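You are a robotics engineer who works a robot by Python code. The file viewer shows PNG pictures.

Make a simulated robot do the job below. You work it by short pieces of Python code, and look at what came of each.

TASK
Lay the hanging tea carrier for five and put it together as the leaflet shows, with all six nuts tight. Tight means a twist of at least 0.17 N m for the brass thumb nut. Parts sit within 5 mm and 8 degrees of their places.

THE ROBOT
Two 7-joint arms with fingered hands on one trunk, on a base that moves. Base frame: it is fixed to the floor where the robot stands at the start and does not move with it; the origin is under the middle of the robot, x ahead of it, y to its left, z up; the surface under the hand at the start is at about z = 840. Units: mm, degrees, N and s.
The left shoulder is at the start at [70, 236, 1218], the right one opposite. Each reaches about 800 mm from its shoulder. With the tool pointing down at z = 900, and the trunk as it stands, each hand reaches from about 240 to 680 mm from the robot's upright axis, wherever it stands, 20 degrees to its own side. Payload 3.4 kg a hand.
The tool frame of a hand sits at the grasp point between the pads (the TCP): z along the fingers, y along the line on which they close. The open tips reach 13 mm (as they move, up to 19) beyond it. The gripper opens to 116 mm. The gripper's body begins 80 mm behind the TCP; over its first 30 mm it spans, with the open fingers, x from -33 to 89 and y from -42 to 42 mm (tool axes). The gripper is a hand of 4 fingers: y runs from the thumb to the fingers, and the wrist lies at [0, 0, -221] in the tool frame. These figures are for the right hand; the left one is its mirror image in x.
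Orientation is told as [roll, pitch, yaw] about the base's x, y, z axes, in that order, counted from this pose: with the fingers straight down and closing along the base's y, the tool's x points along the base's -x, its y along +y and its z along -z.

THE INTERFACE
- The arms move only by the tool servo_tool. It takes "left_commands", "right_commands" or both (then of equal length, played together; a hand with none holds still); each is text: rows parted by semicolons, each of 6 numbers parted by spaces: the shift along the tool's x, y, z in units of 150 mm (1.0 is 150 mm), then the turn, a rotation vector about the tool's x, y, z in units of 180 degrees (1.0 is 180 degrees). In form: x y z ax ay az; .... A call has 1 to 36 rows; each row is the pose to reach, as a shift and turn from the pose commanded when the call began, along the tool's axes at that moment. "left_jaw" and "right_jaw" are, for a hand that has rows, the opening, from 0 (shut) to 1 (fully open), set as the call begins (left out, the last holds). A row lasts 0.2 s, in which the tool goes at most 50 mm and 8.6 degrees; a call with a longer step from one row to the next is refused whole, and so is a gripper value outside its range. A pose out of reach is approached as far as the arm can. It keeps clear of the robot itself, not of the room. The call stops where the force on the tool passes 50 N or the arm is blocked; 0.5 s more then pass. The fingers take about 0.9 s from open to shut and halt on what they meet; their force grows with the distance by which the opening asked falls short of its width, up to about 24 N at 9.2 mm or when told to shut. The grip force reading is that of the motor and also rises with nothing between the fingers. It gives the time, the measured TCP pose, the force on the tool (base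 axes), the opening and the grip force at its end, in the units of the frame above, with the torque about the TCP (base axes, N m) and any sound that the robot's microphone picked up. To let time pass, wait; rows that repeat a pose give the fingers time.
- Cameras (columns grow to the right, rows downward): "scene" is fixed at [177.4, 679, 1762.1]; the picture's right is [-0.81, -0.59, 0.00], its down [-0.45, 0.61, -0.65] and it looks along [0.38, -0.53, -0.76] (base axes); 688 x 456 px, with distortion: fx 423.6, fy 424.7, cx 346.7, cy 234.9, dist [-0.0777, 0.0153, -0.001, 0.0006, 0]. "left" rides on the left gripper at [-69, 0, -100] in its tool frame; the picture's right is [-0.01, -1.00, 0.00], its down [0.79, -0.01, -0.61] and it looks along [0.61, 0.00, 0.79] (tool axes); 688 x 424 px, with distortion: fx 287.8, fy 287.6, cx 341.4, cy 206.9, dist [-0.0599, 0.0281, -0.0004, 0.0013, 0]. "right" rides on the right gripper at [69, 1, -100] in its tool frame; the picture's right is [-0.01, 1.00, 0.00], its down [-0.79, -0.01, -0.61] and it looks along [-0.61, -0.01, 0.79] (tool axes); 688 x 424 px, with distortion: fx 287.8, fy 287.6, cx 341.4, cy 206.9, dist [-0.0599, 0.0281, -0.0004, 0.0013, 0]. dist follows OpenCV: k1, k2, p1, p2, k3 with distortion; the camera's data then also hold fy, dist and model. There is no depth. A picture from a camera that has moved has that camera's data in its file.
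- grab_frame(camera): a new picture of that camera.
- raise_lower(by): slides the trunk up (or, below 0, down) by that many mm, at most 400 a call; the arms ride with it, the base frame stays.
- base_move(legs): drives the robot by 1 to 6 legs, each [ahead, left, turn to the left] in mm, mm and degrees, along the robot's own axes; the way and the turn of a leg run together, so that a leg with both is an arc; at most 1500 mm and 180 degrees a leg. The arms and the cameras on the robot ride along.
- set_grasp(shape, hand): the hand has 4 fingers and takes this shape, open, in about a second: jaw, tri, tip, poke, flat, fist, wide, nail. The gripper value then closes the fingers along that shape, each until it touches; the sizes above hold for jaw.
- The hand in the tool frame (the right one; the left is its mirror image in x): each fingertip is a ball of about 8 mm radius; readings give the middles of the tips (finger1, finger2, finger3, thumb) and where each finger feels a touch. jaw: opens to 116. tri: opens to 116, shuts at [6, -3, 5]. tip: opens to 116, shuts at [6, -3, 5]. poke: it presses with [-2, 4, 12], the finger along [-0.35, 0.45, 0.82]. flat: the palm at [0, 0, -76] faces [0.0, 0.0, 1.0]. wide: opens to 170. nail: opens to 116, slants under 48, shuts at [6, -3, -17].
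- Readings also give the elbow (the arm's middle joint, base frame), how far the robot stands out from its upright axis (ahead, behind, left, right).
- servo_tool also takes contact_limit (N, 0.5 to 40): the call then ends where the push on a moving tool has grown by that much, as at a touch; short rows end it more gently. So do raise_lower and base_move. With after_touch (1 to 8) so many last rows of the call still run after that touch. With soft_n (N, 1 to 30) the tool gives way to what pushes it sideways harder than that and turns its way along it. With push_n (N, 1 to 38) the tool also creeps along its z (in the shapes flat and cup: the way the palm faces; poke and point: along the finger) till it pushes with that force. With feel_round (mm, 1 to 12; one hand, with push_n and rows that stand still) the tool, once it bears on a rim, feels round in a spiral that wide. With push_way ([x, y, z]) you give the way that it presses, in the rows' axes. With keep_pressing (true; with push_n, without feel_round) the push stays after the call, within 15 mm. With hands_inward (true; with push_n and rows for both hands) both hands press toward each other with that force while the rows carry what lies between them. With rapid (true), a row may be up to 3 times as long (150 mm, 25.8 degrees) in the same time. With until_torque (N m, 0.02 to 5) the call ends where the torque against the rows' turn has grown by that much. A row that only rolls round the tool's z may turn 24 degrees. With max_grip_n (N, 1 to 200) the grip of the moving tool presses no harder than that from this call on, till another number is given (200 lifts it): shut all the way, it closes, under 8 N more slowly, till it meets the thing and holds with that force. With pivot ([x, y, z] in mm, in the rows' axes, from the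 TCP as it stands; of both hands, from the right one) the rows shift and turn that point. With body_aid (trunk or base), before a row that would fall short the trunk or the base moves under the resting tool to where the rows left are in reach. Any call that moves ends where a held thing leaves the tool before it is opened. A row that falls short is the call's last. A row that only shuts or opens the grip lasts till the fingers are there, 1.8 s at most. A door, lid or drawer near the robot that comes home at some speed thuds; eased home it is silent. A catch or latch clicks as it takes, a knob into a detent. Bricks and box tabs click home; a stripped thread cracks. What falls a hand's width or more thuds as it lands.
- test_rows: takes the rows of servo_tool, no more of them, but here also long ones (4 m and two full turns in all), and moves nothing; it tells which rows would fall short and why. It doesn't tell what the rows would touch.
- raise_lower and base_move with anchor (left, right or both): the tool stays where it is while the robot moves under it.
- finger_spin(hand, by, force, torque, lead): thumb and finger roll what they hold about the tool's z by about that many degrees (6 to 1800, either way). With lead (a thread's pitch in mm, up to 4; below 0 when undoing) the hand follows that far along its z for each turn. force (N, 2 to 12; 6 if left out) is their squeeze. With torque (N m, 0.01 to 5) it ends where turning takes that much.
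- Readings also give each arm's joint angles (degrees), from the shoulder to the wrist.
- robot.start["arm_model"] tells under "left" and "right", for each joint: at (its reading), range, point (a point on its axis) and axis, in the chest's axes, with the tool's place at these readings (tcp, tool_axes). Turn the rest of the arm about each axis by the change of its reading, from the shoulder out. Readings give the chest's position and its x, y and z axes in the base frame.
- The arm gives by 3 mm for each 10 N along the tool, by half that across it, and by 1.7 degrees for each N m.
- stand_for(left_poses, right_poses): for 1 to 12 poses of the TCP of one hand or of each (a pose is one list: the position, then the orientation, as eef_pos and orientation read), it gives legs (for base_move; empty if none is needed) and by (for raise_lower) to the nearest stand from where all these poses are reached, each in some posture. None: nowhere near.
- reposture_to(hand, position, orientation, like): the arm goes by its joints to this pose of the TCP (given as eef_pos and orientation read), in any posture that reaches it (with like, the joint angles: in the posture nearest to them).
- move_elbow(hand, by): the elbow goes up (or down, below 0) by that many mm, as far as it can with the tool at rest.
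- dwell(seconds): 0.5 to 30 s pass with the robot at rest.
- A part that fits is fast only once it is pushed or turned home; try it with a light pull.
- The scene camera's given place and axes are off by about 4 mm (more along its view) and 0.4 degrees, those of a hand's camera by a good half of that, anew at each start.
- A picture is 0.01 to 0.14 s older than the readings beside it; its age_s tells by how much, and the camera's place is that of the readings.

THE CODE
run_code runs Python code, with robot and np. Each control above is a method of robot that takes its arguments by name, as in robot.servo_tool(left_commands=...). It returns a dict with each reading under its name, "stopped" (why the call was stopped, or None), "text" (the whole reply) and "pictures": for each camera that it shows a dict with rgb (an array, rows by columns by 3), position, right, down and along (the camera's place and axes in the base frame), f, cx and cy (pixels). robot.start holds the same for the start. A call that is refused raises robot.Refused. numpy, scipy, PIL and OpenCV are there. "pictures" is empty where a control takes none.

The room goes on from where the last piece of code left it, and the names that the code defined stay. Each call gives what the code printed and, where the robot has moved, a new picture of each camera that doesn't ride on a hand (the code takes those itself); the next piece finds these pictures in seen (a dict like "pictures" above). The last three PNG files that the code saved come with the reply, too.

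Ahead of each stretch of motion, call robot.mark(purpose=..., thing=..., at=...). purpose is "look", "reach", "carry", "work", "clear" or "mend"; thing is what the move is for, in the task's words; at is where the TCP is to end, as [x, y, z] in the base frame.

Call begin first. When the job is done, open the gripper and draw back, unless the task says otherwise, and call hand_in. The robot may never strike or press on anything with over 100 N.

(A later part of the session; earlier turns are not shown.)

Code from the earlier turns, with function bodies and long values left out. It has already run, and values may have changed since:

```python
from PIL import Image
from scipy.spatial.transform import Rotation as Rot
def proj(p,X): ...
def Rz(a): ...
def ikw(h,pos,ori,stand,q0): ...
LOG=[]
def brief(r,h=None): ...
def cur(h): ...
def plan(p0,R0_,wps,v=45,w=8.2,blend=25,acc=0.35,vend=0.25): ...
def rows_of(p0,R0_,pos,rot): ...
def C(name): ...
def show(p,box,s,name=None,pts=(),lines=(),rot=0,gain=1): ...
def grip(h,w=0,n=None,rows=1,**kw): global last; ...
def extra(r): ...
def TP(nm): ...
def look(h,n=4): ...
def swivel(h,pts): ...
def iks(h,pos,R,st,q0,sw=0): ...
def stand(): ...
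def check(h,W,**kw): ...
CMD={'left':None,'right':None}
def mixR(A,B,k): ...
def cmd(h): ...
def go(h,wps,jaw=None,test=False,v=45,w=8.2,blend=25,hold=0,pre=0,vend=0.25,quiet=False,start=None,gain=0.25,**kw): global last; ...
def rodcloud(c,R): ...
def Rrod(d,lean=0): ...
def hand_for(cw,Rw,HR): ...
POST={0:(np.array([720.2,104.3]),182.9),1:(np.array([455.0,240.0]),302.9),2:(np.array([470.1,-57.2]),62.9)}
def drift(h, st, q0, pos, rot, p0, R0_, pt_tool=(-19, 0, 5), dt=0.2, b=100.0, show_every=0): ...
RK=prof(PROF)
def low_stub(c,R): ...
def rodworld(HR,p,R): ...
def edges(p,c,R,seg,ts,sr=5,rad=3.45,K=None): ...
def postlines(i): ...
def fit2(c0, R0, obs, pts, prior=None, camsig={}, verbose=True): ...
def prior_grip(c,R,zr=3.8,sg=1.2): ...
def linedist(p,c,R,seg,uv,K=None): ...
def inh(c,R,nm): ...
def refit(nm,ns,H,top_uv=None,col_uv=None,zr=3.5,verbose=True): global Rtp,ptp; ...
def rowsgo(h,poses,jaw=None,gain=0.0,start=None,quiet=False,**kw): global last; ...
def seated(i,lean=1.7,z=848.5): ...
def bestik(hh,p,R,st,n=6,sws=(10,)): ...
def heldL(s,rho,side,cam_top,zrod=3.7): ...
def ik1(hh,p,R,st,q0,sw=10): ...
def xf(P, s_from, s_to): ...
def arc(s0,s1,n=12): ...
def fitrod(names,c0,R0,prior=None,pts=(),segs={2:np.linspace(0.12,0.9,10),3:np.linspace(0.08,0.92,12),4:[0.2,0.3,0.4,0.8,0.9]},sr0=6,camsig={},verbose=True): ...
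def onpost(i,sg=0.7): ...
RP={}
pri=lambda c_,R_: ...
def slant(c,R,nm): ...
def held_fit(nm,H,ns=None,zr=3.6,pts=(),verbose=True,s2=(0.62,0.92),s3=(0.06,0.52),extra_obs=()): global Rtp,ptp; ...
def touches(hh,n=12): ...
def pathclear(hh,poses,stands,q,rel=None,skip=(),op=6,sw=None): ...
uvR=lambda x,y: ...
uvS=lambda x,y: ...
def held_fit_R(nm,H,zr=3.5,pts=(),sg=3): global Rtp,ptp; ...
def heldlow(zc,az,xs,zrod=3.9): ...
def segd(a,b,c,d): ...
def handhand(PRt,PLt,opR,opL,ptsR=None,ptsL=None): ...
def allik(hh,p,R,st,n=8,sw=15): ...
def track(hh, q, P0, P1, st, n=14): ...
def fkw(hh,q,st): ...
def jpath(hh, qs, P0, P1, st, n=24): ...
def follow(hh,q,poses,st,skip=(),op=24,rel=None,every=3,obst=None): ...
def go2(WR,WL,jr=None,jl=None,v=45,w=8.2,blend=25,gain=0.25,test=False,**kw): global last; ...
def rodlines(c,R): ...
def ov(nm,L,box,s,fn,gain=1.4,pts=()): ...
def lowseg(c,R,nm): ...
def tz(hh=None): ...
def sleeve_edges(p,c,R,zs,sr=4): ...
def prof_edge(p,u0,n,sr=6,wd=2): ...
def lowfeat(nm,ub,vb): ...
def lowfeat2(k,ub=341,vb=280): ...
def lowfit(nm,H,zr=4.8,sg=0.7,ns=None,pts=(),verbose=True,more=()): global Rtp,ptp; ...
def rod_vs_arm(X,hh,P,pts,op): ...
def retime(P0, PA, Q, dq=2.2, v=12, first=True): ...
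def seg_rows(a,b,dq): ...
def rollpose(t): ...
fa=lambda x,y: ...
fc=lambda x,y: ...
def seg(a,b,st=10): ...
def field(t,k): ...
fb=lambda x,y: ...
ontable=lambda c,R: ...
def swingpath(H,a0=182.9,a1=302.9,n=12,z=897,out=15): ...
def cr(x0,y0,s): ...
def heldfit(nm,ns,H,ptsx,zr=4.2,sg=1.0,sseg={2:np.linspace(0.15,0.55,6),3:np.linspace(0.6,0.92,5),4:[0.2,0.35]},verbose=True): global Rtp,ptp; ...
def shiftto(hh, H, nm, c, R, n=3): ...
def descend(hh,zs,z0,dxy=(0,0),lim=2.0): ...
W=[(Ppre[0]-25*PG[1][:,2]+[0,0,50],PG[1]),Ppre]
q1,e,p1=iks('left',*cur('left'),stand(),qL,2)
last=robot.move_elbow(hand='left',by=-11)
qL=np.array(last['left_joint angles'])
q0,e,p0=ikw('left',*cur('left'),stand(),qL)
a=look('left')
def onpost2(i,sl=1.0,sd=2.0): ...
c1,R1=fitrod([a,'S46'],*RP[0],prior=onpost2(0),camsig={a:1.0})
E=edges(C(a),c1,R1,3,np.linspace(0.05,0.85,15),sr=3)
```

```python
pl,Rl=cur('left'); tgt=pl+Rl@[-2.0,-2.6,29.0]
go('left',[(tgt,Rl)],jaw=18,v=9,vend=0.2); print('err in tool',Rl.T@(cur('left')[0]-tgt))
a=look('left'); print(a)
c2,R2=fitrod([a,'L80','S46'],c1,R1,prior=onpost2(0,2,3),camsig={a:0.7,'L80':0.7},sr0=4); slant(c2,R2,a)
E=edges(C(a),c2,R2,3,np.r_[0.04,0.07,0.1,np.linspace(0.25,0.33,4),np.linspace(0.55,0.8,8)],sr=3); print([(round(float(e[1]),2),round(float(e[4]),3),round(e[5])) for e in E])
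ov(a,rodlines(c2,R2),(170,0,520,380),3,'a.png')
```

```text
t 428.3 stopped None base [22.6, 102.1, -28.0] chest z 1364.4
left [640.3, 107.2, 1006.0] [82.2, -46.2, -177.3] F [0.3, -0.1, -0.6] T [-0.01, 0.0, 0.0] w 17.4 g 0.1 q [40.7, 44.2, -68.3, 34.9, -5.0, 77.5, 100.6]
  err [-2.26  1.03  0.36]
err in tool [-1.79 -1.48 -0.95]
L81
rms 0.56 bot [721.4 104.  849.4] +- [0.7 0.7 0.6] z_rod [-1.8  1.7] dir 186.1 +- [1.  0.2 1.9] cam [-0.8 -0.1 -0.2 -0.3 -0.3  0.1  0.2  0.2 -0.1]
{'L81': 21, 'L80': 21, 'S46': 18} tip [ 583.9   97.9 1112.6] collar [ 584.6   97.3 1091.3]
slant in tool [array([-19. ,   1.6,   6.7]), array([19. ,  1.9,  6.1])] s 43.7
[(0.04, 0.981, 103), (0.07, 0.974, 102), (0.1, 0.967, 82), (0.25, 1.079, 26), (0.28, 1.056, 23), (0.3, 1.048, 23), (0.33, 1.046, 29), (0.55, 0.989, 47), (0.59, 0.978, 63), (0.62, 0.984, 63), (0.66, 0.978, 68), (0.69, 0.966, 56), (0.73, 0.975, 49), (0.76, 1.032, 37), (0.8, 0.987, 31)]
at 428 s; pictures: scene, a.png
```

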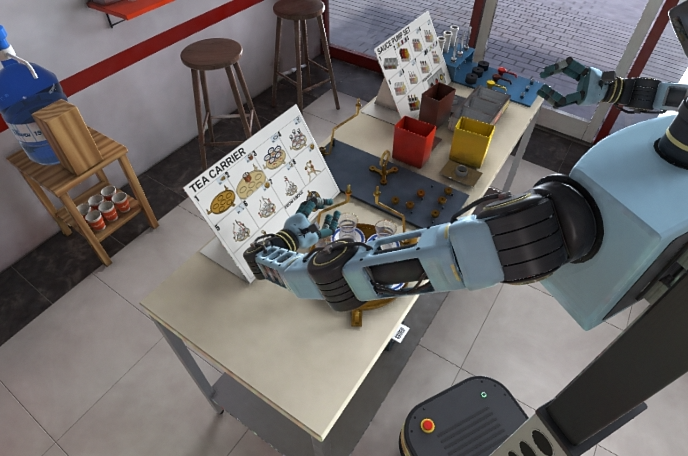

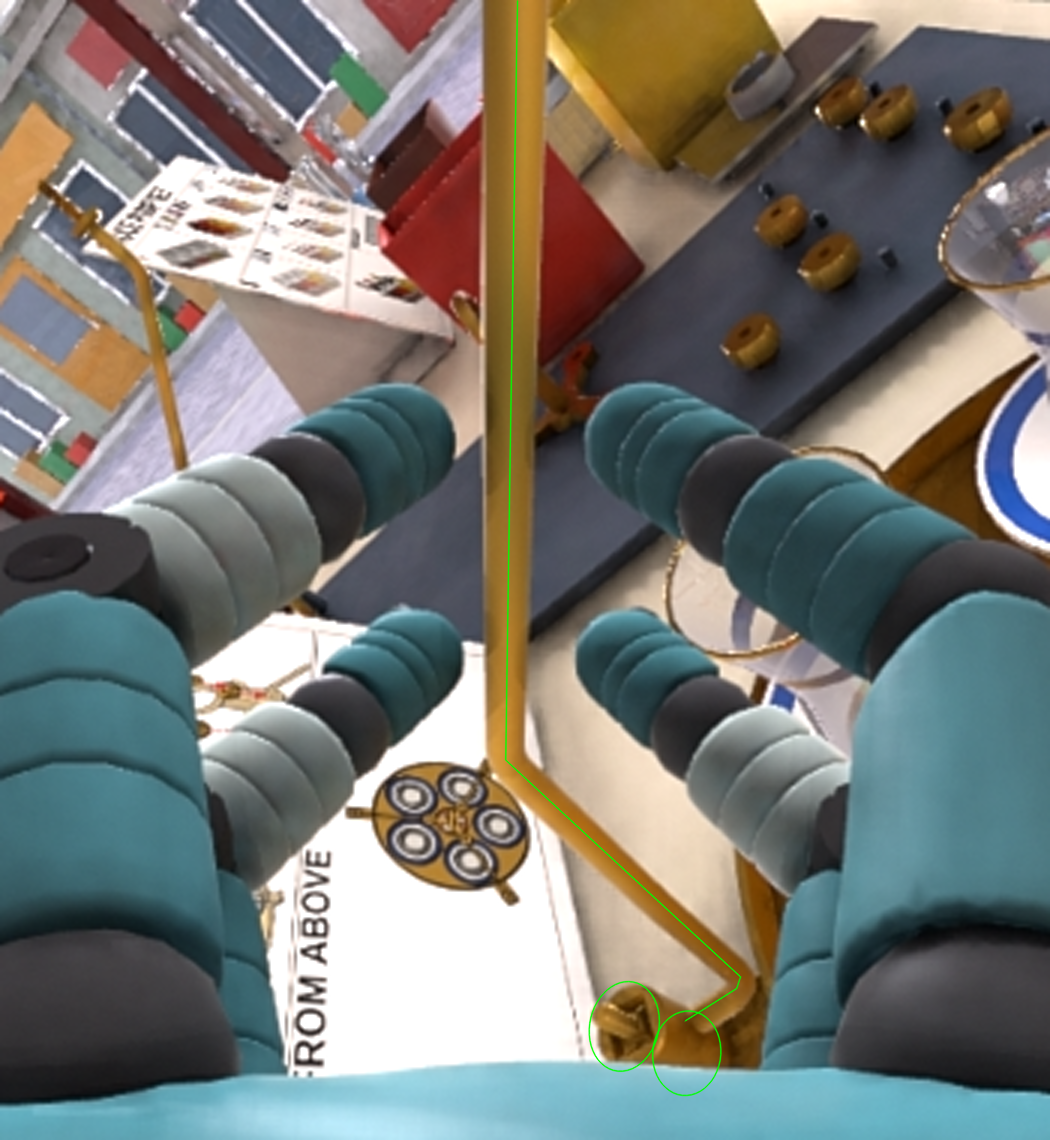

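```python
pc,Rc=cmd('left'); p_b=cur('left')[0]
rowsgo('left',[(pc+Rc@[0,0.6,1.0],Rc),(pc+Rc@[0,1.2,2.0],Rc)]); print(Rc.T@(cur('left')[0]-p_b))
grip('left',0,7.8,rows=1); tz('left')
```

```text
t 429.1 stopped None base [22.6, 102.1, -28.0] chest z 1364.4
left [642.0, 104.1, 1007.4] [82.2, -46.2, -177.3] F [0.4, -1.0, 0.1] T [-0.01, 0.0, 0.0] w 17.4 g 0.0 q [40.9, 44.1, -68.3, 35.1, -5.1, 77.2, 100.8]
  err [-0.76 -0.21  1.04]
[0.06 2.5  2.86]
t 430.5 stopped None base [22.6, 102.1, -28.0] chest z 1364.4
left [642.1, 104.2, 1007.5] [82.2, -46.2, -177.3] F [-0.2, -0.2, 0.5] T [-0.01, 0.01, 0.0] w 1.8 g 7.8 q [40.9, 44.1, -68.3, 35.1, -5.1, 77.2, 100.8]
  tips [[-18.7, 8.8, 5.2], [19.0, 9.0, 3.8], [19.2, -10.1, 4.2], [-18.8, -8.1, 5.4]] {'left_touch': [[-18.9, 3.7, 4.0], [18.6, 4.0, 4.1], [18.8, -3.7, 3.9], [-18.6, -2.9, 4.1]]}
left touch z at -x [4.0, 4.1] at +x [4.1, 3.9] mean 4.03 w 1.8 g 7.8
at 431 s; pictures: scene
```

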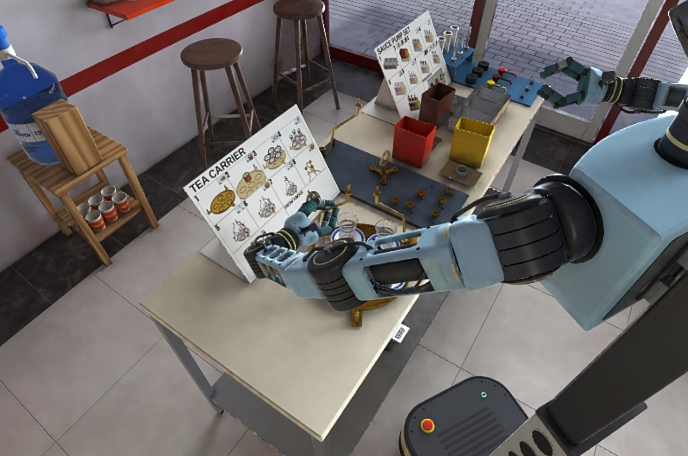

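```python
a=look('left'); print(a)
ptp,Rtp=TP(a)
c3,R3=fitrod([a],c2,R2,prior=lambda c,R:onpost2(0,2,3)(c,R)+prior_grip(c,R,4.0,0.7),camsig={a:0.7},sr0=4); slant(c3,R3,a)
HL=inh(c3,R3,a); relL=rodcloud(*HL); st=stand(); qL=np.array(last['left_joint angles'])
PS=swingpath(HL,n=24,z=897)
p_,r_=plan(*cur('left'),PS+[hand_for(*seated(1,0,849.5),HL)],v=45,w=8,blend=0); print(len(p_))
t=robot.test_rows(left_commands=rows_of(*cur('left'),p_,r_))['text']; print(t)
if t.startswith('every row'):
    robot.mark(purpose='carry',thing='carrier arm to the left post',at=hand_for(*seated(1,0,849.5),HL)[0].round().tolist())
    pc,Rc=cmd('left'); rowsgo('left',[(pc+[0,0,z],Rc) for z in (2,5,9,14,19,24,29,34,39,44,48)],contact_limit=4.5); tz('left')
    a=look('left'); print(a); c4,R4=rodworld(HL,*TP(a)); print(c4)
    ov(a,rodlines(c4,R4)+postlines(0),(300,200,450,370),6,'a.png')
```

```text
L82
rms 0.59 bot [721.1 104.2 849. ] +- [0.8 0.7 0.6] z_rod [-1.4  0.5] dir 183.8 +- [0.9 0.2 1.7] cam [-0.6 -0.6  0.1]
{'L82': 21} tip [ 585.    98.1 1112.9] collar [ 585.5   97.9 1091.6]
slant in tool [array([-19. ,   0. ,   3.9]), array([19. ,  0.2,  3.7])] s 43.5
20
every row is in reach
left fingertips at the last pose, as now bent (base frame): [[501.0, 172.0, 1027.0], [486.0, 193.0, 1000.0], [491.0, 181.0, 987.0], [505.0, 160.0, 1016.0]]
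t 433.2 stopped None base [22.5, 102.1, -28.0] chest z 1364.4
left [641.0, 102.9, 1054.1] [82.2, -46.3, -177.2] F [-0.1, 0.6, -1.7] T [0.03, 0.02, 0.0] w 1.9 g 7.4 q [40.5, 54.9, -67.1, 53.8, -4.3, 68.9, 105.1]
  err [-1.76 -1.41 -0.26]
left touch z at -x [4.3, 3.7] at +x [3.5, 3.4] mean 3.72 w 1.9 g 7.4
L83
[719.86 103.73 894.55]
at 433 s; pictures: scene, a.png
```

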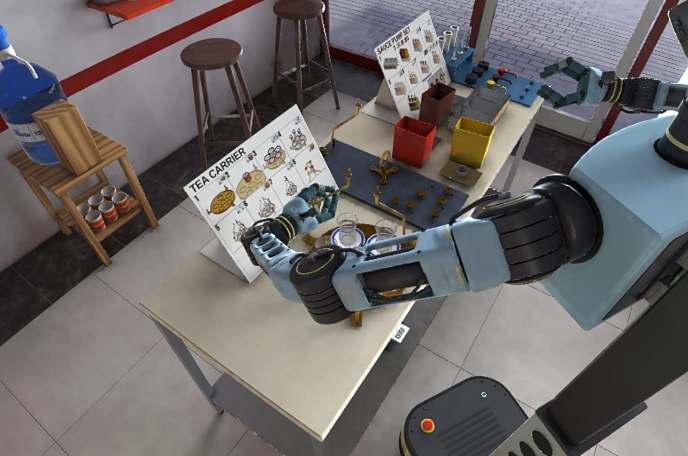

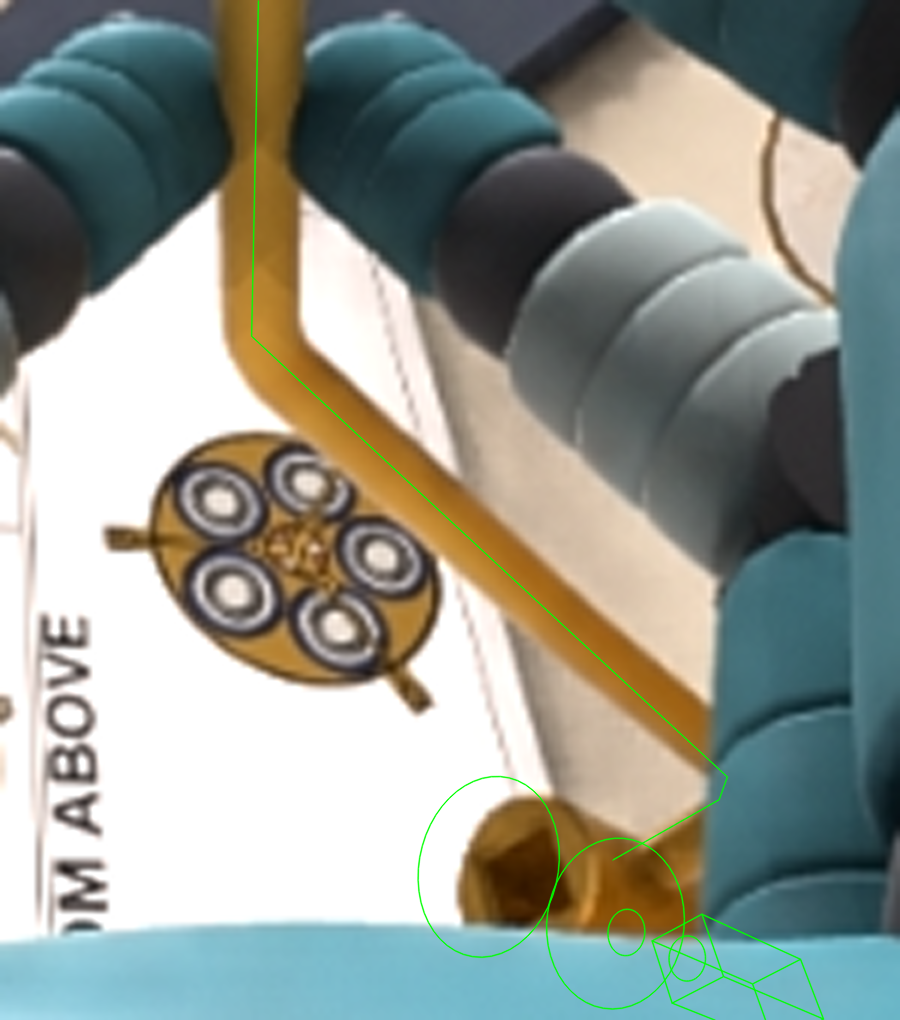

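```python
A=ov('L82',rodlines(c3,R3),(330,235,430,365),7,None); B=ov('L83',rodlines(c4,R4),(330,235,430,365),7,None)
Image.fromarray(np.hstack([A,B])).save('a.png')
s_=look('scene'); print(s_); ov(s_,rodlines(c4,R4)+postlines(0),(290,165,360,246),14,'c.png')
```

```text
S47
at 433 s; pictures: a.png, c.png
```

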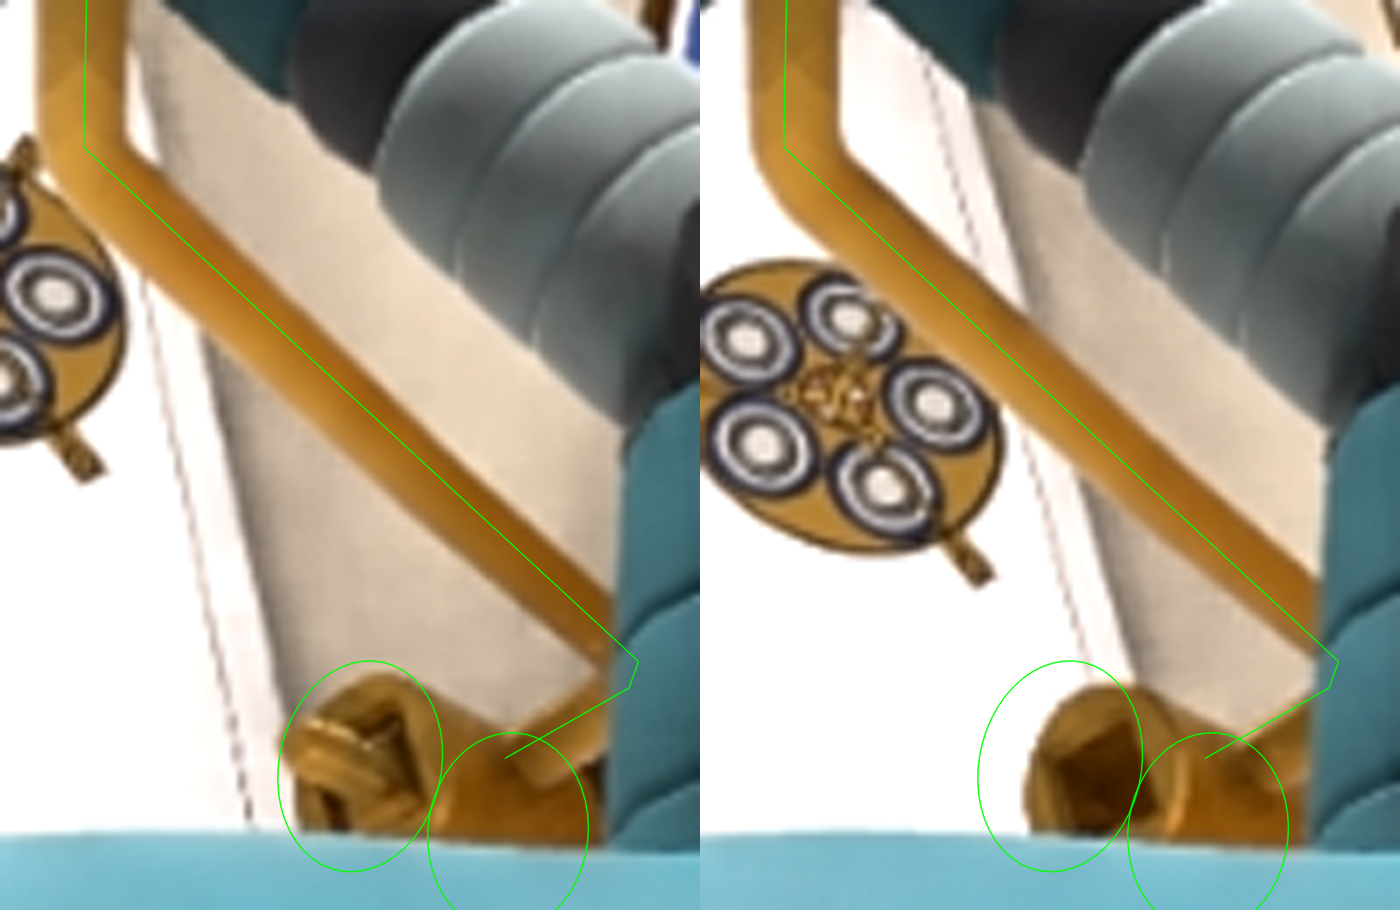

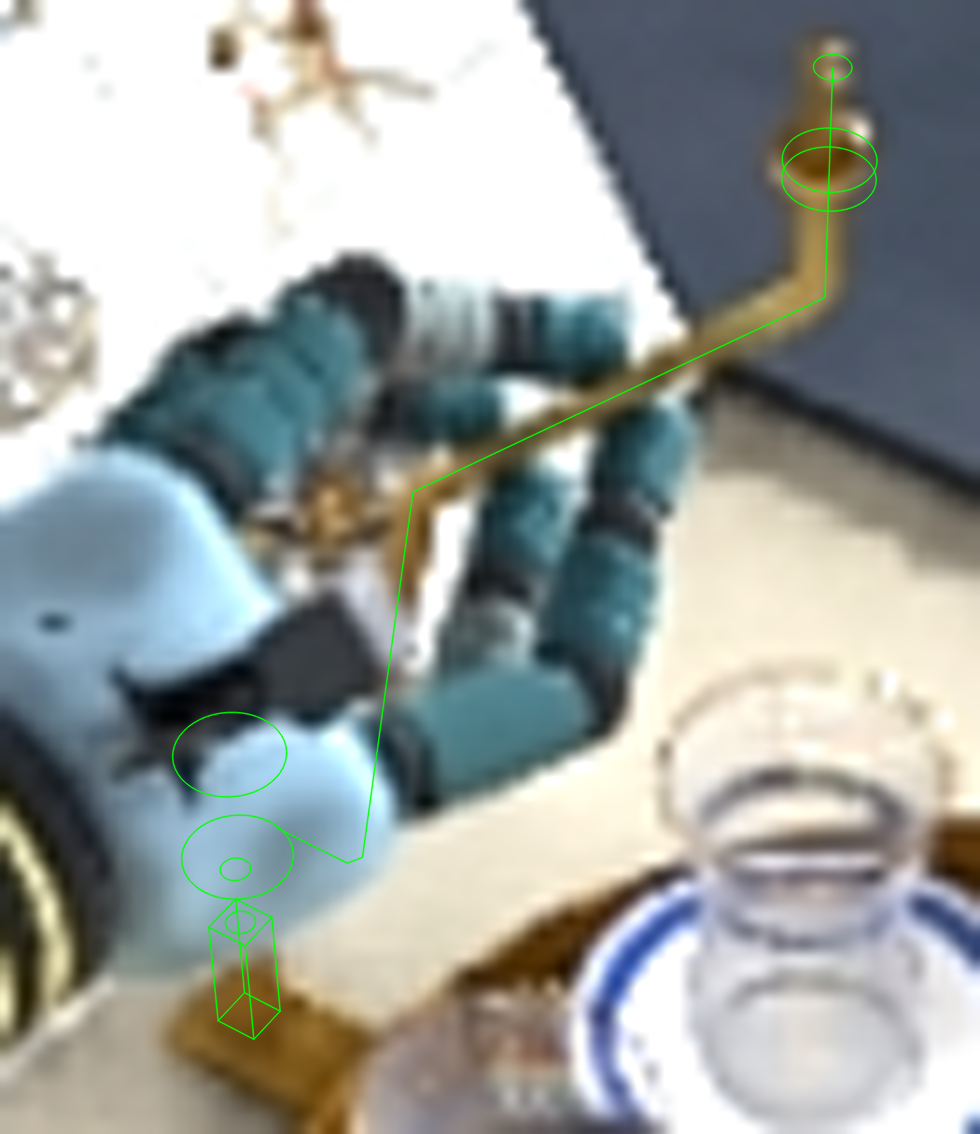

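```python
ptsx=[('L83','top',cr(330,235,7)(1103-700,783),.4)]
c5,R5=heldfit('L83','S47',HL,ptsx,zr=3.7,sseg={3:np.linspace(0.6,0.92,5),4:[0.2,0.35]})
HL=inh(c5,R5,'L83'); relL=rodcloud(*HL); st=stand(); qL=np.array(last['left_joint angles'])
PS=swingpath(HL,n=48,z=900,out=16); pc,Rc=cmd('left')
first=(pc+[0,0,7],Rc)
PA=[first]+[(p+(first[0]-PS[0][0])*max(0,1-i/8),mixR(R,Rc@PS[0][1].T@R,max(0,1-i/8))) for i,(p,R) in enumerate(PS)][1:]
Q,_=follow('left',qL,PA,st,skip=('F',),op=6,rel=relL,every=4)
rowsS=retime(cmd('left'),PA,Q,dq=2.6,v=10); print(len(rowsS))
D,_=drift('left',st,qL,[p for p,R in rowsS],[R for p,R in rowsS],*cmd('left')); print(D[::10].round(2))
```

```text
rms 0.82 bot [717.  106.2 892.2] +- [1.  0.9 1.1] z_rod [ 0.  -0.4] dir 183.5 +- [1.  0.2 1.9] cam [-0.1 -0.4 -0.1  0.  -0.   0. ]
L83 34 slant in tool [array([-19. ,   0.3,   3.5]), array([19. , -0.4,  3.2])] s 44.5
  res pts [('L83', array([-1.85, -0.55]))]
0 [ 643.  104. 1061.] [ 41.  55. -67.  54.  -5.  69. 106.] e 0 sw 5 (73, 'g4', 'prox') (41, 'leaf1')
4 [ 645.  122. 1061.] [ 33.  63. -63.  67.   4.  57. 101.] e 0 sw 9 (72, 'g4', 'prox') (40, 'leaf1')
8 [ 643.  139. 1060.] [ 23.  69. -58.  78.  17.  47.  91.] e 0 sw 13 (71, 'g4', 'prox') (35, 'g4')
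12 [ 637.  157. 1060.] [ 10.  75. -51.  89.  35.  39.  74.] e 0 sw 17 (72, 'g4', 'prox') (32, 'g4')
16 [ 627.  173. 1060.] [ -3.  78. -43.  99.  60.  37.  51.] e 0 sw 21 (75, 'g4', 'prox') (33, 'g4')
20 [ 613.  187. 1060.] [-12.  81. -39. 107.  85.  41.  28.] e 0 sw 25 (75, 'g5', 'prox') (39, 'g4')
24 [ 596.  197. 1060.] [-17.  81. -39. 115. 102.  50.  11.] e 0 sw 24 (72, 'g5', 'prox') (49, 'g4')
28 [ 578.  203. 1060.] [-19.  77. -39. 120. 112.  60.  -2.] e 0 sw 18 (71, 'g5', 'prox') (60, 'g4')
32 [ 559.  205. 1060.] [-20.  69. -40. 124. 116.  69. -14.] e 0 sw 2 (71, 'g5', 'prox') (52, 'g5')
36 [ 540.  203. 1060.] [-18.  59. -41. 125. 117.  79. -24.] e 0 sw -21 (71, 'g5', 'prox') (39, 'g5')
40 [ 522.  197. 1060.] [-16.  47. -43. 124. 115.  88. -32.] e 0 sw -44 (71, 'g5', 'prox') (28, 'g5')
44 [ 506.  187. 1060.] [-12.  36. -45. 120. 111.  96. -38.] e 0 sw -61 (75, 'P2', 'prox') (23, 'g5')
48 [ 493.  175. 1060.] [ -8.  26. -46. 114. 107. 105. -42.] e 0 sw -71 (65, 'P2', 'prox') (23, 'g5')
72
[[ 0.    0.   -0.  ]
 [ 0.04  0.13  0.01]
 [-0.01  0.28  0.01]
 [-0.09  0.37  0.02]
 [-0.27  0.42  0.07]
 [-0.55  0.47  0.18]
 [-0.63  0.55  0.32]
 [-0.52  0.67  0.58]]
at 433 s; pictures: none, as the robot has not moved
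```

```python
k=22
rows1=retime(cmd('left'),PA[:k+1],Q[:k+2],dq=2.9,v=10); print(len(rows1))
assert len(rows1)<=36
rowsgo('left',rows1); tz('left')
a=look('left'); print(a); c4,R4=rodworld(HL,*TP(a)); print(c4)
ov(a,rodlines(c4,R4),(300,200,450,370),6,'a.png')
```

```text
39
Traceback (most recent call last):
  File "code275", line 3, in <module>
    assert len(rows1)<=36
           ^^^^^^^^^^^^^^
AssertionError
at 433 s; pictures: none, as the robot has not moved
```

```python
def leg(hh,PA,dq=2.8,v=10):
    q=np.array(last[hh+'_joint angles']); Q,_=follow(hh,q,PA,stand(),every=0); rows=retime(cmd(hh),PA,Q,dq=dq,v=v); print(len(rows),'rows'); assert len(rows)<=36
    t=robot.test_rows(**{hh+'_commands':rows_of(*cmd(hh),np.array([p for p,R in rows]),np.array([R for p,R in rows]))})['text']
    if not t.startswith('every row'): print(t); raise RuntimeError('reach')
    rowsgo(hh,rows); tz(hh); print('   predicted q',Q[-1].round())
    A=[t[2] for t in last[hh+'_touch'] if t is not None]; return np.mean(A)
m=leg('left',PA[:17])
a=look('left'); print(a); c4,R4=rodworld(HL,*TP(a)); print(c4)
ov(a,rodlines(c4,R4),(300,200,450,370),6,'a.png')
```

```text
28 rows
t 439.2 stopped None base [22.6, 102.1, -28.0] chest z 1365.6
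left [623.7, 172.8, 1060.6] [82.4, -46.4, -137.9] F [0.0, 0.3, -1.5] T [-0.03, 0.0, -0.01] w 0.0 g 8.1 q [-6.7, 78.5, -39.1, 100.0, 61.1, 36.2, 49.6]
  err [-2.81 -0.29  0.37]
left touch z at -x [4.0, 3.8] at +x [3.0, 3.1] mean 3.47 w 0.0 g 8.1
   predicted q [ -3.  78. -43.  99.  60.  37.  51.]
L84
[681.07 223.07 900.71]
at 439 s; pictures: scene, a.png
```

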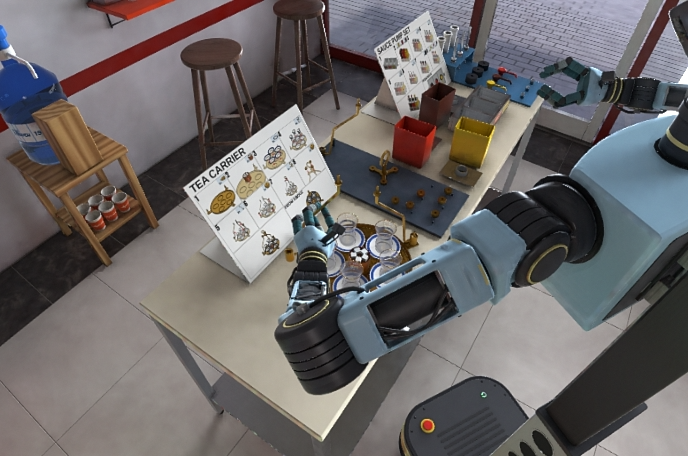

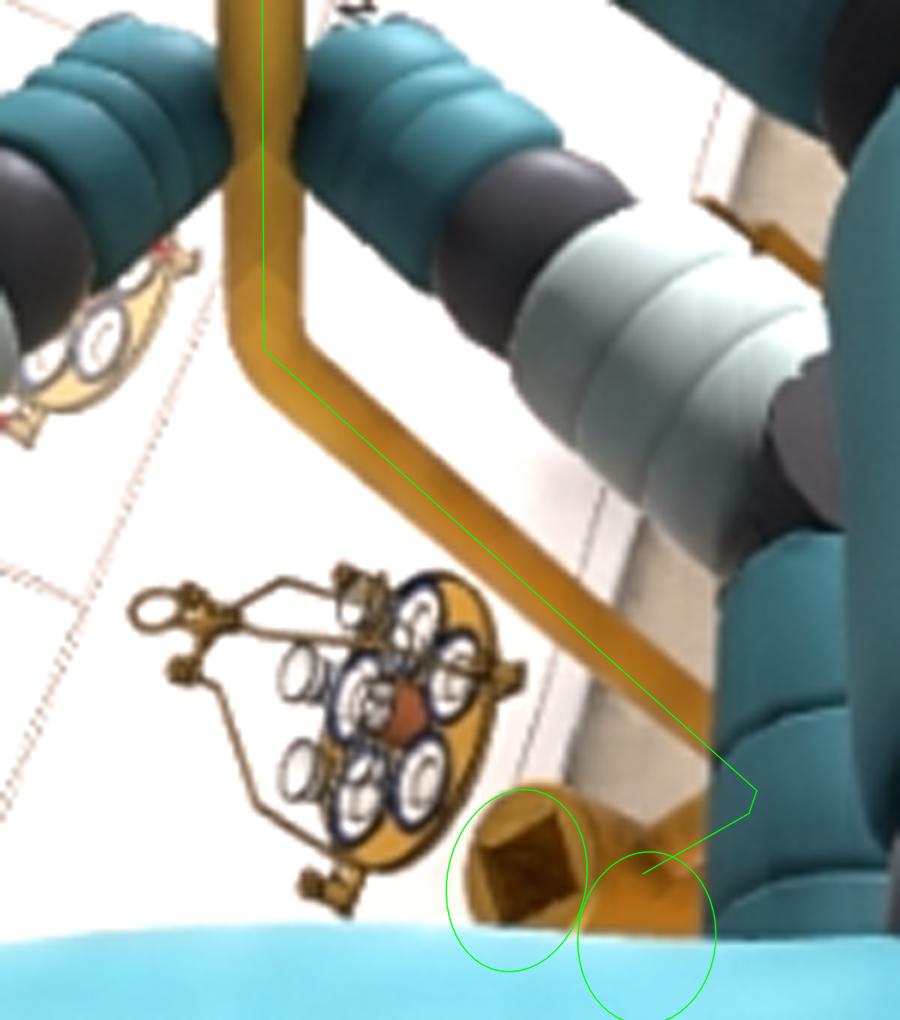

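```python
def knee_px(nm,H):
    p=C(nm); c,R=rodworld(H,*TP(nm))
    L=[]
    for sg,ts in ((2,np.linspace(0.55,0.93,14)),(3,np.r_[np.linspace(0.03,0.10,5),0.27,0.3,np.linspace(0.56,0.8,6)])):
        E=[e for e in edges(p,c,R,sg,ts,sr=5) if 0.88<e[4]<1.1]; M=np.array([(e[2]+e[3])/2 for e in E]); m=M.mean(0); d=np.linalg.svd(M-m)[2][0]; L.append((m,d))
    t=np.linalg.solve(np.c_[L[0][1],-L[1][1]],L[1][0]-L[0][0])[0]; k=L[0][0]+t*L[0][1]
    return k.round(2),round(np.degrees(np.arctan(L[0][1][1]/L[0][1][0])),2),round(np.degrees(np.arctan(L[1][1][0]/L[1][1][1])),2)
for nm in ('L82','L83','L84'): print(nm,knee_px(nm,HL))
print(last['left_fingertips'],last['left_touch'])
for t in LOG[-3:]: print(field(t,'left_fingertips'),field(t,'left_touch'))
```

```text
L82 (array([340.96, 257.84]), np.float64(42.14), np.float64(-1.15))
L83 (array([343.08, 257.76]), np.float64(42.41), np.float64(0.17))
L84 (array([343.61, 257.89]), np.float64(41.17), np.float64(0.66))
[[-18.7, 8.8, 5.2], [19.0, 9.0, 3.8], [18.8, -10.4, 2.9], [-18.8, -8.1, 5.4]] [[-18.7, 3.8, 4.0], [17.7, 3.5, 3.0], [19.5, -3.9, 3.1], [-18.6, -2.5, 3.8]]
[[-18.7, 8.8, 5.2], [19.0, 9.0, 3.8], [19.2, -10.1, 4.2], [-18.8, -8.1, 5.4]] [[-18.9, 3.7, 4.0], [18.6, 4.0, 4.1], [18.8, -3.7, 3.9], [-18.6, -2.9, 4.1]]
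[[-18.7, 8.8, 5.2], [19.0, 9.0, 3.8], [19.2, -10.1, 4.2], [-18.8, -8.1, 5.4]] [[-18.9, 4.2, 4.3], [18.1, 2.6, 3.5], [19.0, -5.0, 3.4], [-19.0, -3.1, 3.7]]
[[-18.7, 8.8, 5.2], [19.0, 9.0, 3.8], [18.8, -10.4, 2.9], [-18.8, -8.1, 5.4]] [[-18.7, 3.8, 4.0], [17.7, 3.5, 3.0], [19.5, -3.9, 3.1], [-18.6, -2.5, 3.8]]
at 439 s; pictures: none, as the robot has not moved
```

```python
m=leg('left',PA[17:34])
a=look('left'); print(a,knee_px(a,HL)); c4,R4=rodworld(HL,*TP(a)); print(c4)
ov(a,rodlines(c4,R4),(300,200,450,370),6,'a.png')
```

```text
27 rows
t 445.2 stopped None base [22.6, 102.1, -28.0] chest z 1366.1
left [551.7, 205.2, 1060.8] [82.5, -46.0, -95.3] F [-0.4, -0.6, -1.2] T [-0.01, 0.01, -0.04] w 1.7 g 7.6 q [-22.7, 64.9, -36.2, 125.1, 115.9, 70.5, -18.2]
  err [-2.06  0.1   0.57]
left touch z at -x [2.8, 2.1] at +x [3.3, 2.8] mean 2.75 w 1.7 g 7.6
   predicted q [-23.  65. -35. 124. 116.  70. -18.]
L85 (array([343.87, 256.48]), np.float64(39.27), np.float64(0.49))
[561.4  281.7  901.33]
at 445 s; pictures: scene, a.png
```

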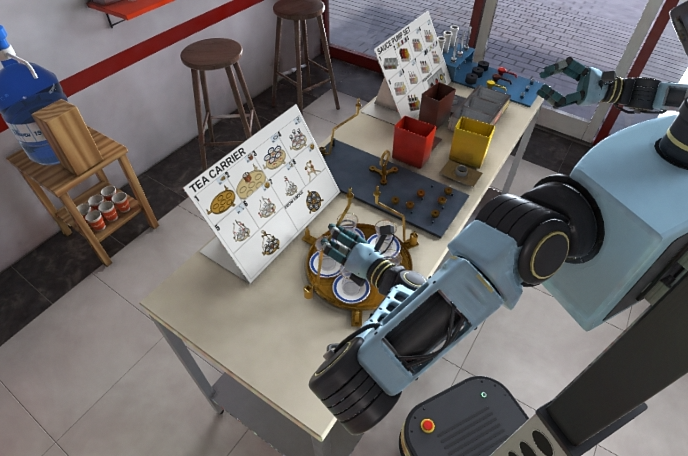

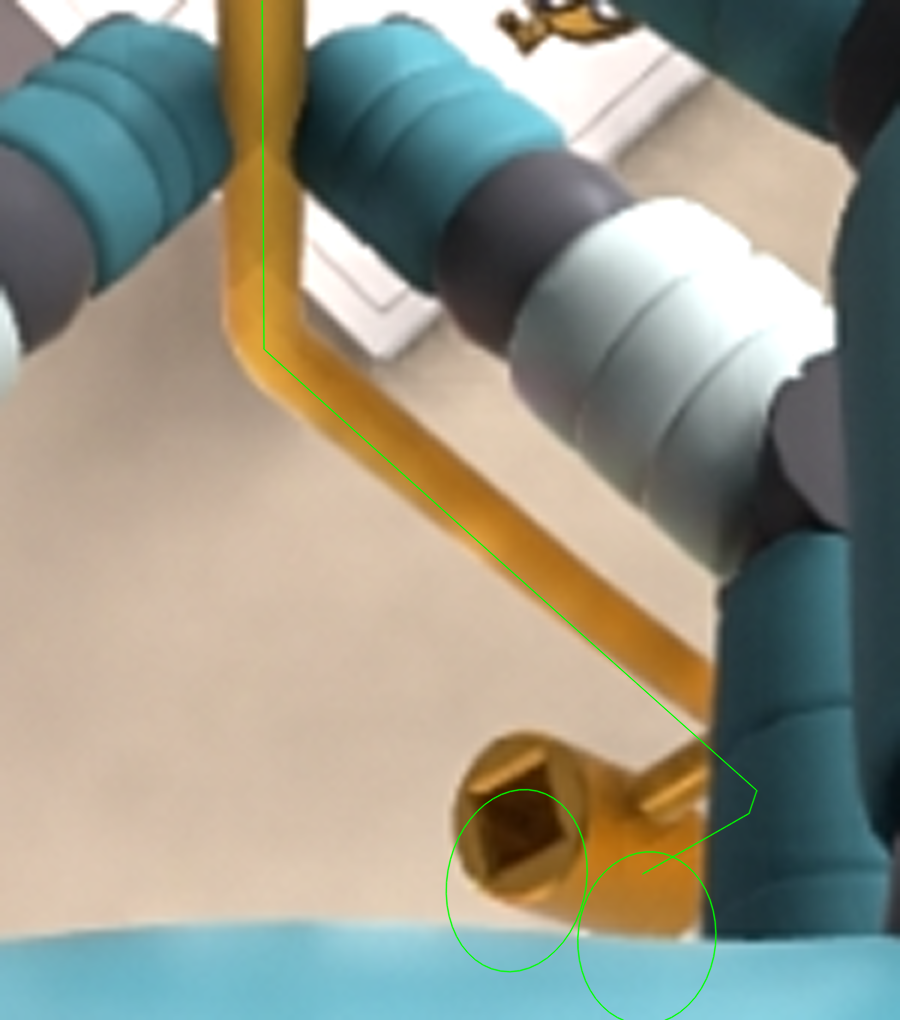

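```python
ims=[show(C(nm),(300,0,390,300),4,None,gain=1.2) for nm in ('L83','L84','L85')]
Image.fromarray(np.hstack(ims)).save('a.png')
ims=[show(C(nm),(365,310,425,362),9,None,gain=1.3) for nm in ('L83','L84','L85')]
Image.fromarray(np.hstack(ims)).save('b.png')
r=robot.grab_frame(camera='left'); print([k for k in r if 'touch' in k or 'tip' in k])
for nm in ('L82','L83','L84','L85'):
    c,R=rodworld(HL,*TP(nm)); E=edges(C(nm),c,R,3,np.r_[0.04,0.07,0.1,np.linspace(0.26,0.34,4),np.linspace(0.55,0.8,8)],sr=4); print(nm,[round(float(e[4]),3) for e in E])
```

```text
[]
L82 [0.971, 0.963, 0.949, 0.938, 0.911, 0.994, 1.037, 0.936, 0.976, 0.964, 1.026, 1.037, 1.017, 1.041, 0.991]
L83 [0.978, 0.978, 0.963, 0.971, 0.957, 1.04, 1.031, 0.942, 1.003, 0.964, 1.052, 1.043, 1.053, 1.046, 1.006]
L84 [1.008, 1.001, 0.993, 0.998, 0.99, 1.001, 0.986, 0.942, 0.998, 1.002, 1.0, 1.007, 1.058, 1.041, 1.049]
L85 [1.061, 0.897, 0.92, 0.998, 0.99, 0.988, 1.011, 0.992, 1.025, 1.05, 1.042, 1.032, 1.033, 1.012, 1.049]
at 445 s; pictures: a.png, b.png
```

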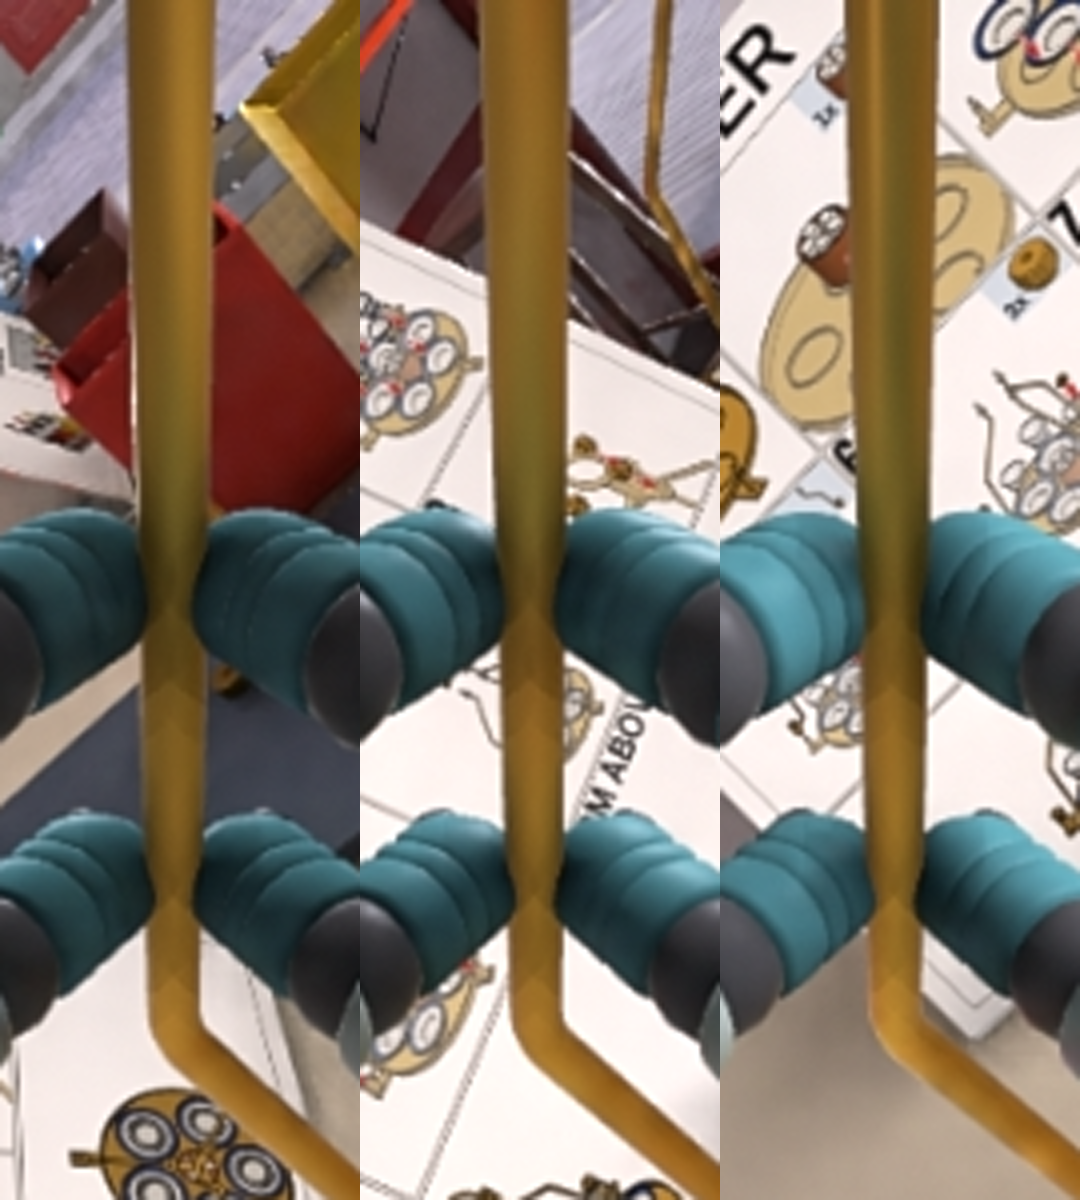

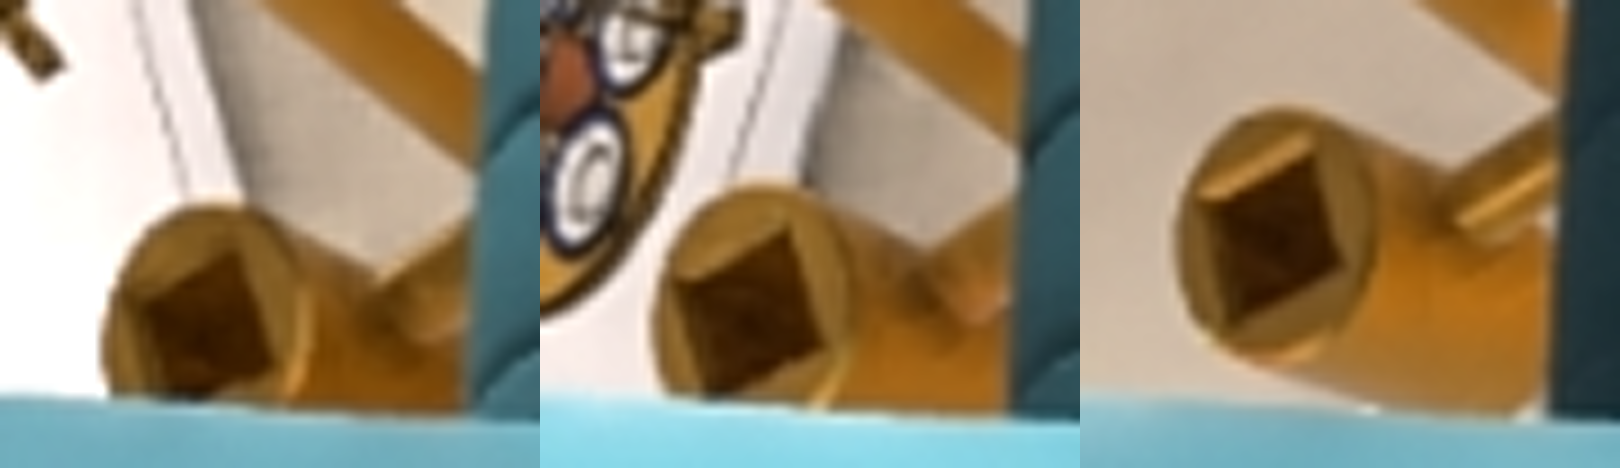

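```python
s_=look('scene'); print(s_)
global ptp,Rtp
def prior_pairs(z0,z1,sg):
    def f(c,R):
        a,b=Rtp.T@(c+R@RK[3]-ptp),Rtp.T@(c+R@RK[4]-ptp)
        return [((a+(b-a)*(xx-a[0])/(b[0]-a[0]))[2]-z)/sg for xx,z in ((-19,z0),(19,z1))]
    return f
ptp,Rtp=TP('L85'); c4,R4=rodworld(HL,ptp,Rtp)
u=proj(C(s_),c4+[0,0,30]); print(u)
ov(s_,rodlines(c4,R4),(295,180,375,310),8,'c.png',gain=1.2); show(C(s_),(296,278,324,306),30,'b.png',gain=1.2)
st=stand(); qL=np.array(last['left_joint angles']); (x1,y1),d1=POST[1]
dnow=np.degrees(np.arctan2(R4[1,0],R4[0,0]))%360; print(dnow)
for dd in (0,10,20,38):
    PZ=[hand_for(np.array([c4[0]+(x1-c4[0])*t,c4[1]+(y1-c4[1])*t+14*np.sin(np.pi*t),899]),Rrod(dnow+dd*t,0),HL) for t in np.linspace(0,1,9)[1:]]
    Q,PT_=follow('left',qL,PZ,st,every=0); print(dd,(Q[-1]-Q[0]).round(),Q[-1].round(),round(abs(np.diff(Q,axis=0)).max(1).sum()),PT_[-1][5].round(),PT_[-1][3].round())
Q,_=follow('left',qL,[(cur('left')[0]-[0,0,z],cur('left')[1]) for z in (20,40,58)],st,every=0); print((Q[-1]-Q[0]).round())
```

```text
S48
[309.69 290.53]
265.50966008828317
0 [ -5. -13. -12.   5. -16.   9.  -9.] [-27.  52. -48. 130. 100.  79. -27.] 17 [ 229.  206. 1079.] [ 231.  488. 1194.]
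10 [ -0. -22. -11.   2. -14.  15. -15.] [-23.  43. -48. 127. 102.  85. -33.] 23 [ 238.  167. 1079.] [ 218.  460. 1162.]
20 [  4. -30. -11.  -2. -12.  21. -19.] [-18.  35. -47. 123. 104.  91. -38.] 30 [ 254.  131. 1079.] [ 213.  427. 1137.]
38 [ 13. -42.  -7. -12. -11.  32. -24.] [-10.  23. -44. 113. 105. 103. -42.] 42 [ 298.   74. 1079.] [ 217.  367. 1108.]
[  3.  -9.  -5. -13.  -8.  -4.   6.]
at 445 s; pictures: c.png, b.png
```

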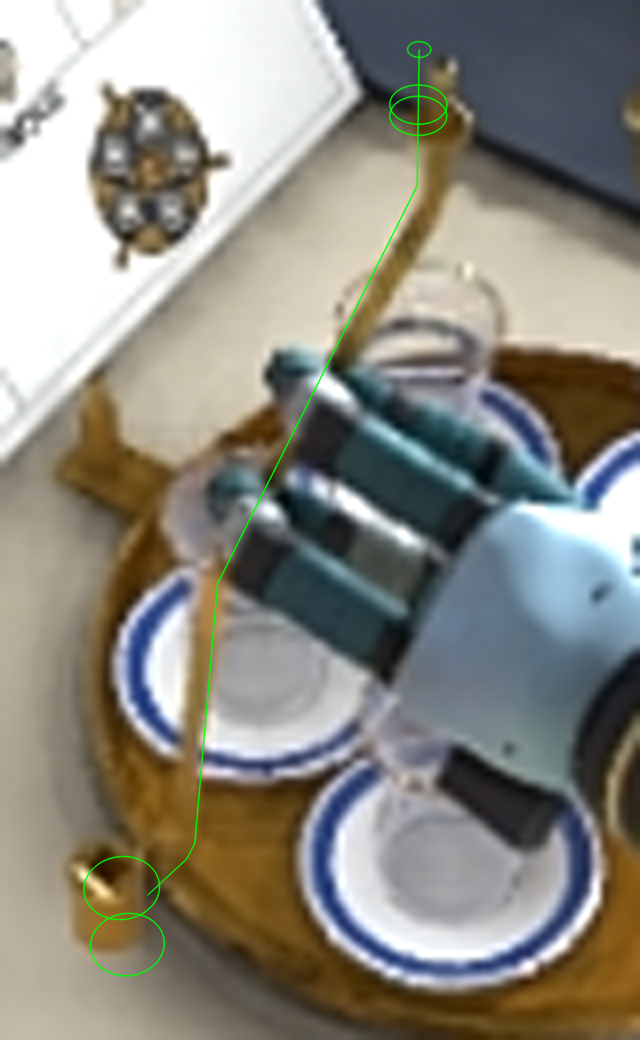

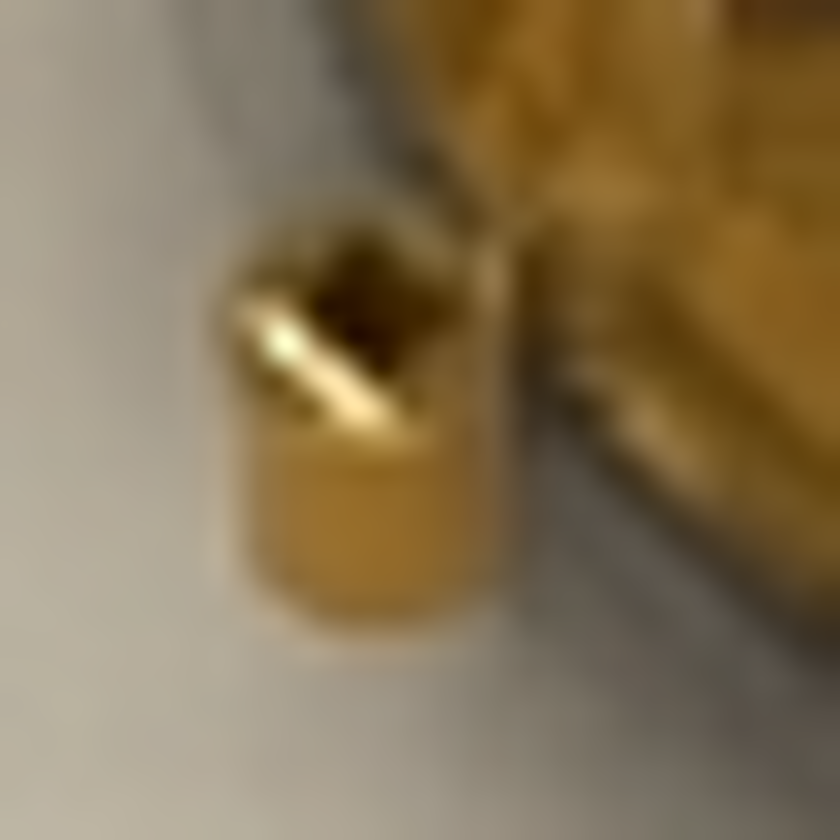

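```python
show(C('S48'),(340,182,362,204),40,'c.png',gain=1.2)
ptsx=[('L85','top',cr(365,310,9)(1277-1080,232),.3),('S48','top',cr(296,278,30)(362,322),.15),('S48','col',cr(295,180,8)(444,125),.3),('S48','tip',cr(295,180,8)(445,66),.4)]
c5,R5=fit2(c4,R4,[('L85',3,np.array([343.3,230.]),.5)],ptsx,prior_pairs(2,3,1.5))
H5=inh(c5,R5,'L85')
c5,R5=heldfit('L85','S48',H5,ptsx,zr=2.5,sg=3,sseg={2:np.linspace(0.2,0.85,7),3:np.linspace(0.6,0.92,5),4:[0.2,0.35]})
H5=inh(c5,R5,'L85'); dR=Rot.from_matrix(H5[1]@HL[1].T).as_rotvec(); print('turn in the hand',np.degrees(dR))
ov('S48',rodlines(c5,R5),(295,180,375,310),8,'b.png',gain=1.2); ov('L85',rodlines(c5,R5),(300,200,450,370),6,'a.png')
```

```text
rms 0.89 bot [570.  278.  900.6] +- [2.8 0.9 0.9] z_rod [-1.6  0.9] dir 260.8 +- [0.8 4.5 8. ] cam [ 0.3  0.1  0.1 -0.  -0.2 -0.1]
rms 0.82 bot [570.8 279.  901.1] +- [0.6 0.6 0.8] z_rod [-2.3  0.7] dir 262.0 +- [0.1 0.7 1.2] cam [ 0.4  0.2  0.3 -0.  -0.  -0. ]
L85 41 slant in tool [array([-19. ,   0.8,   0. ]), array([19. , -0. ,  2.5])] s 44.3
  res pts [('L85', array([-2.23, -0.37])), ('S48', array([ 0.01, -0.07])), ('S48', array([-0.52,  0.12])), ('S48', array([-0.24,  0.19]))]
turn in the hand [ 0.83 -4.32 -0.15]
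at 445 s; pictures: c.png, b.png, a.png
```

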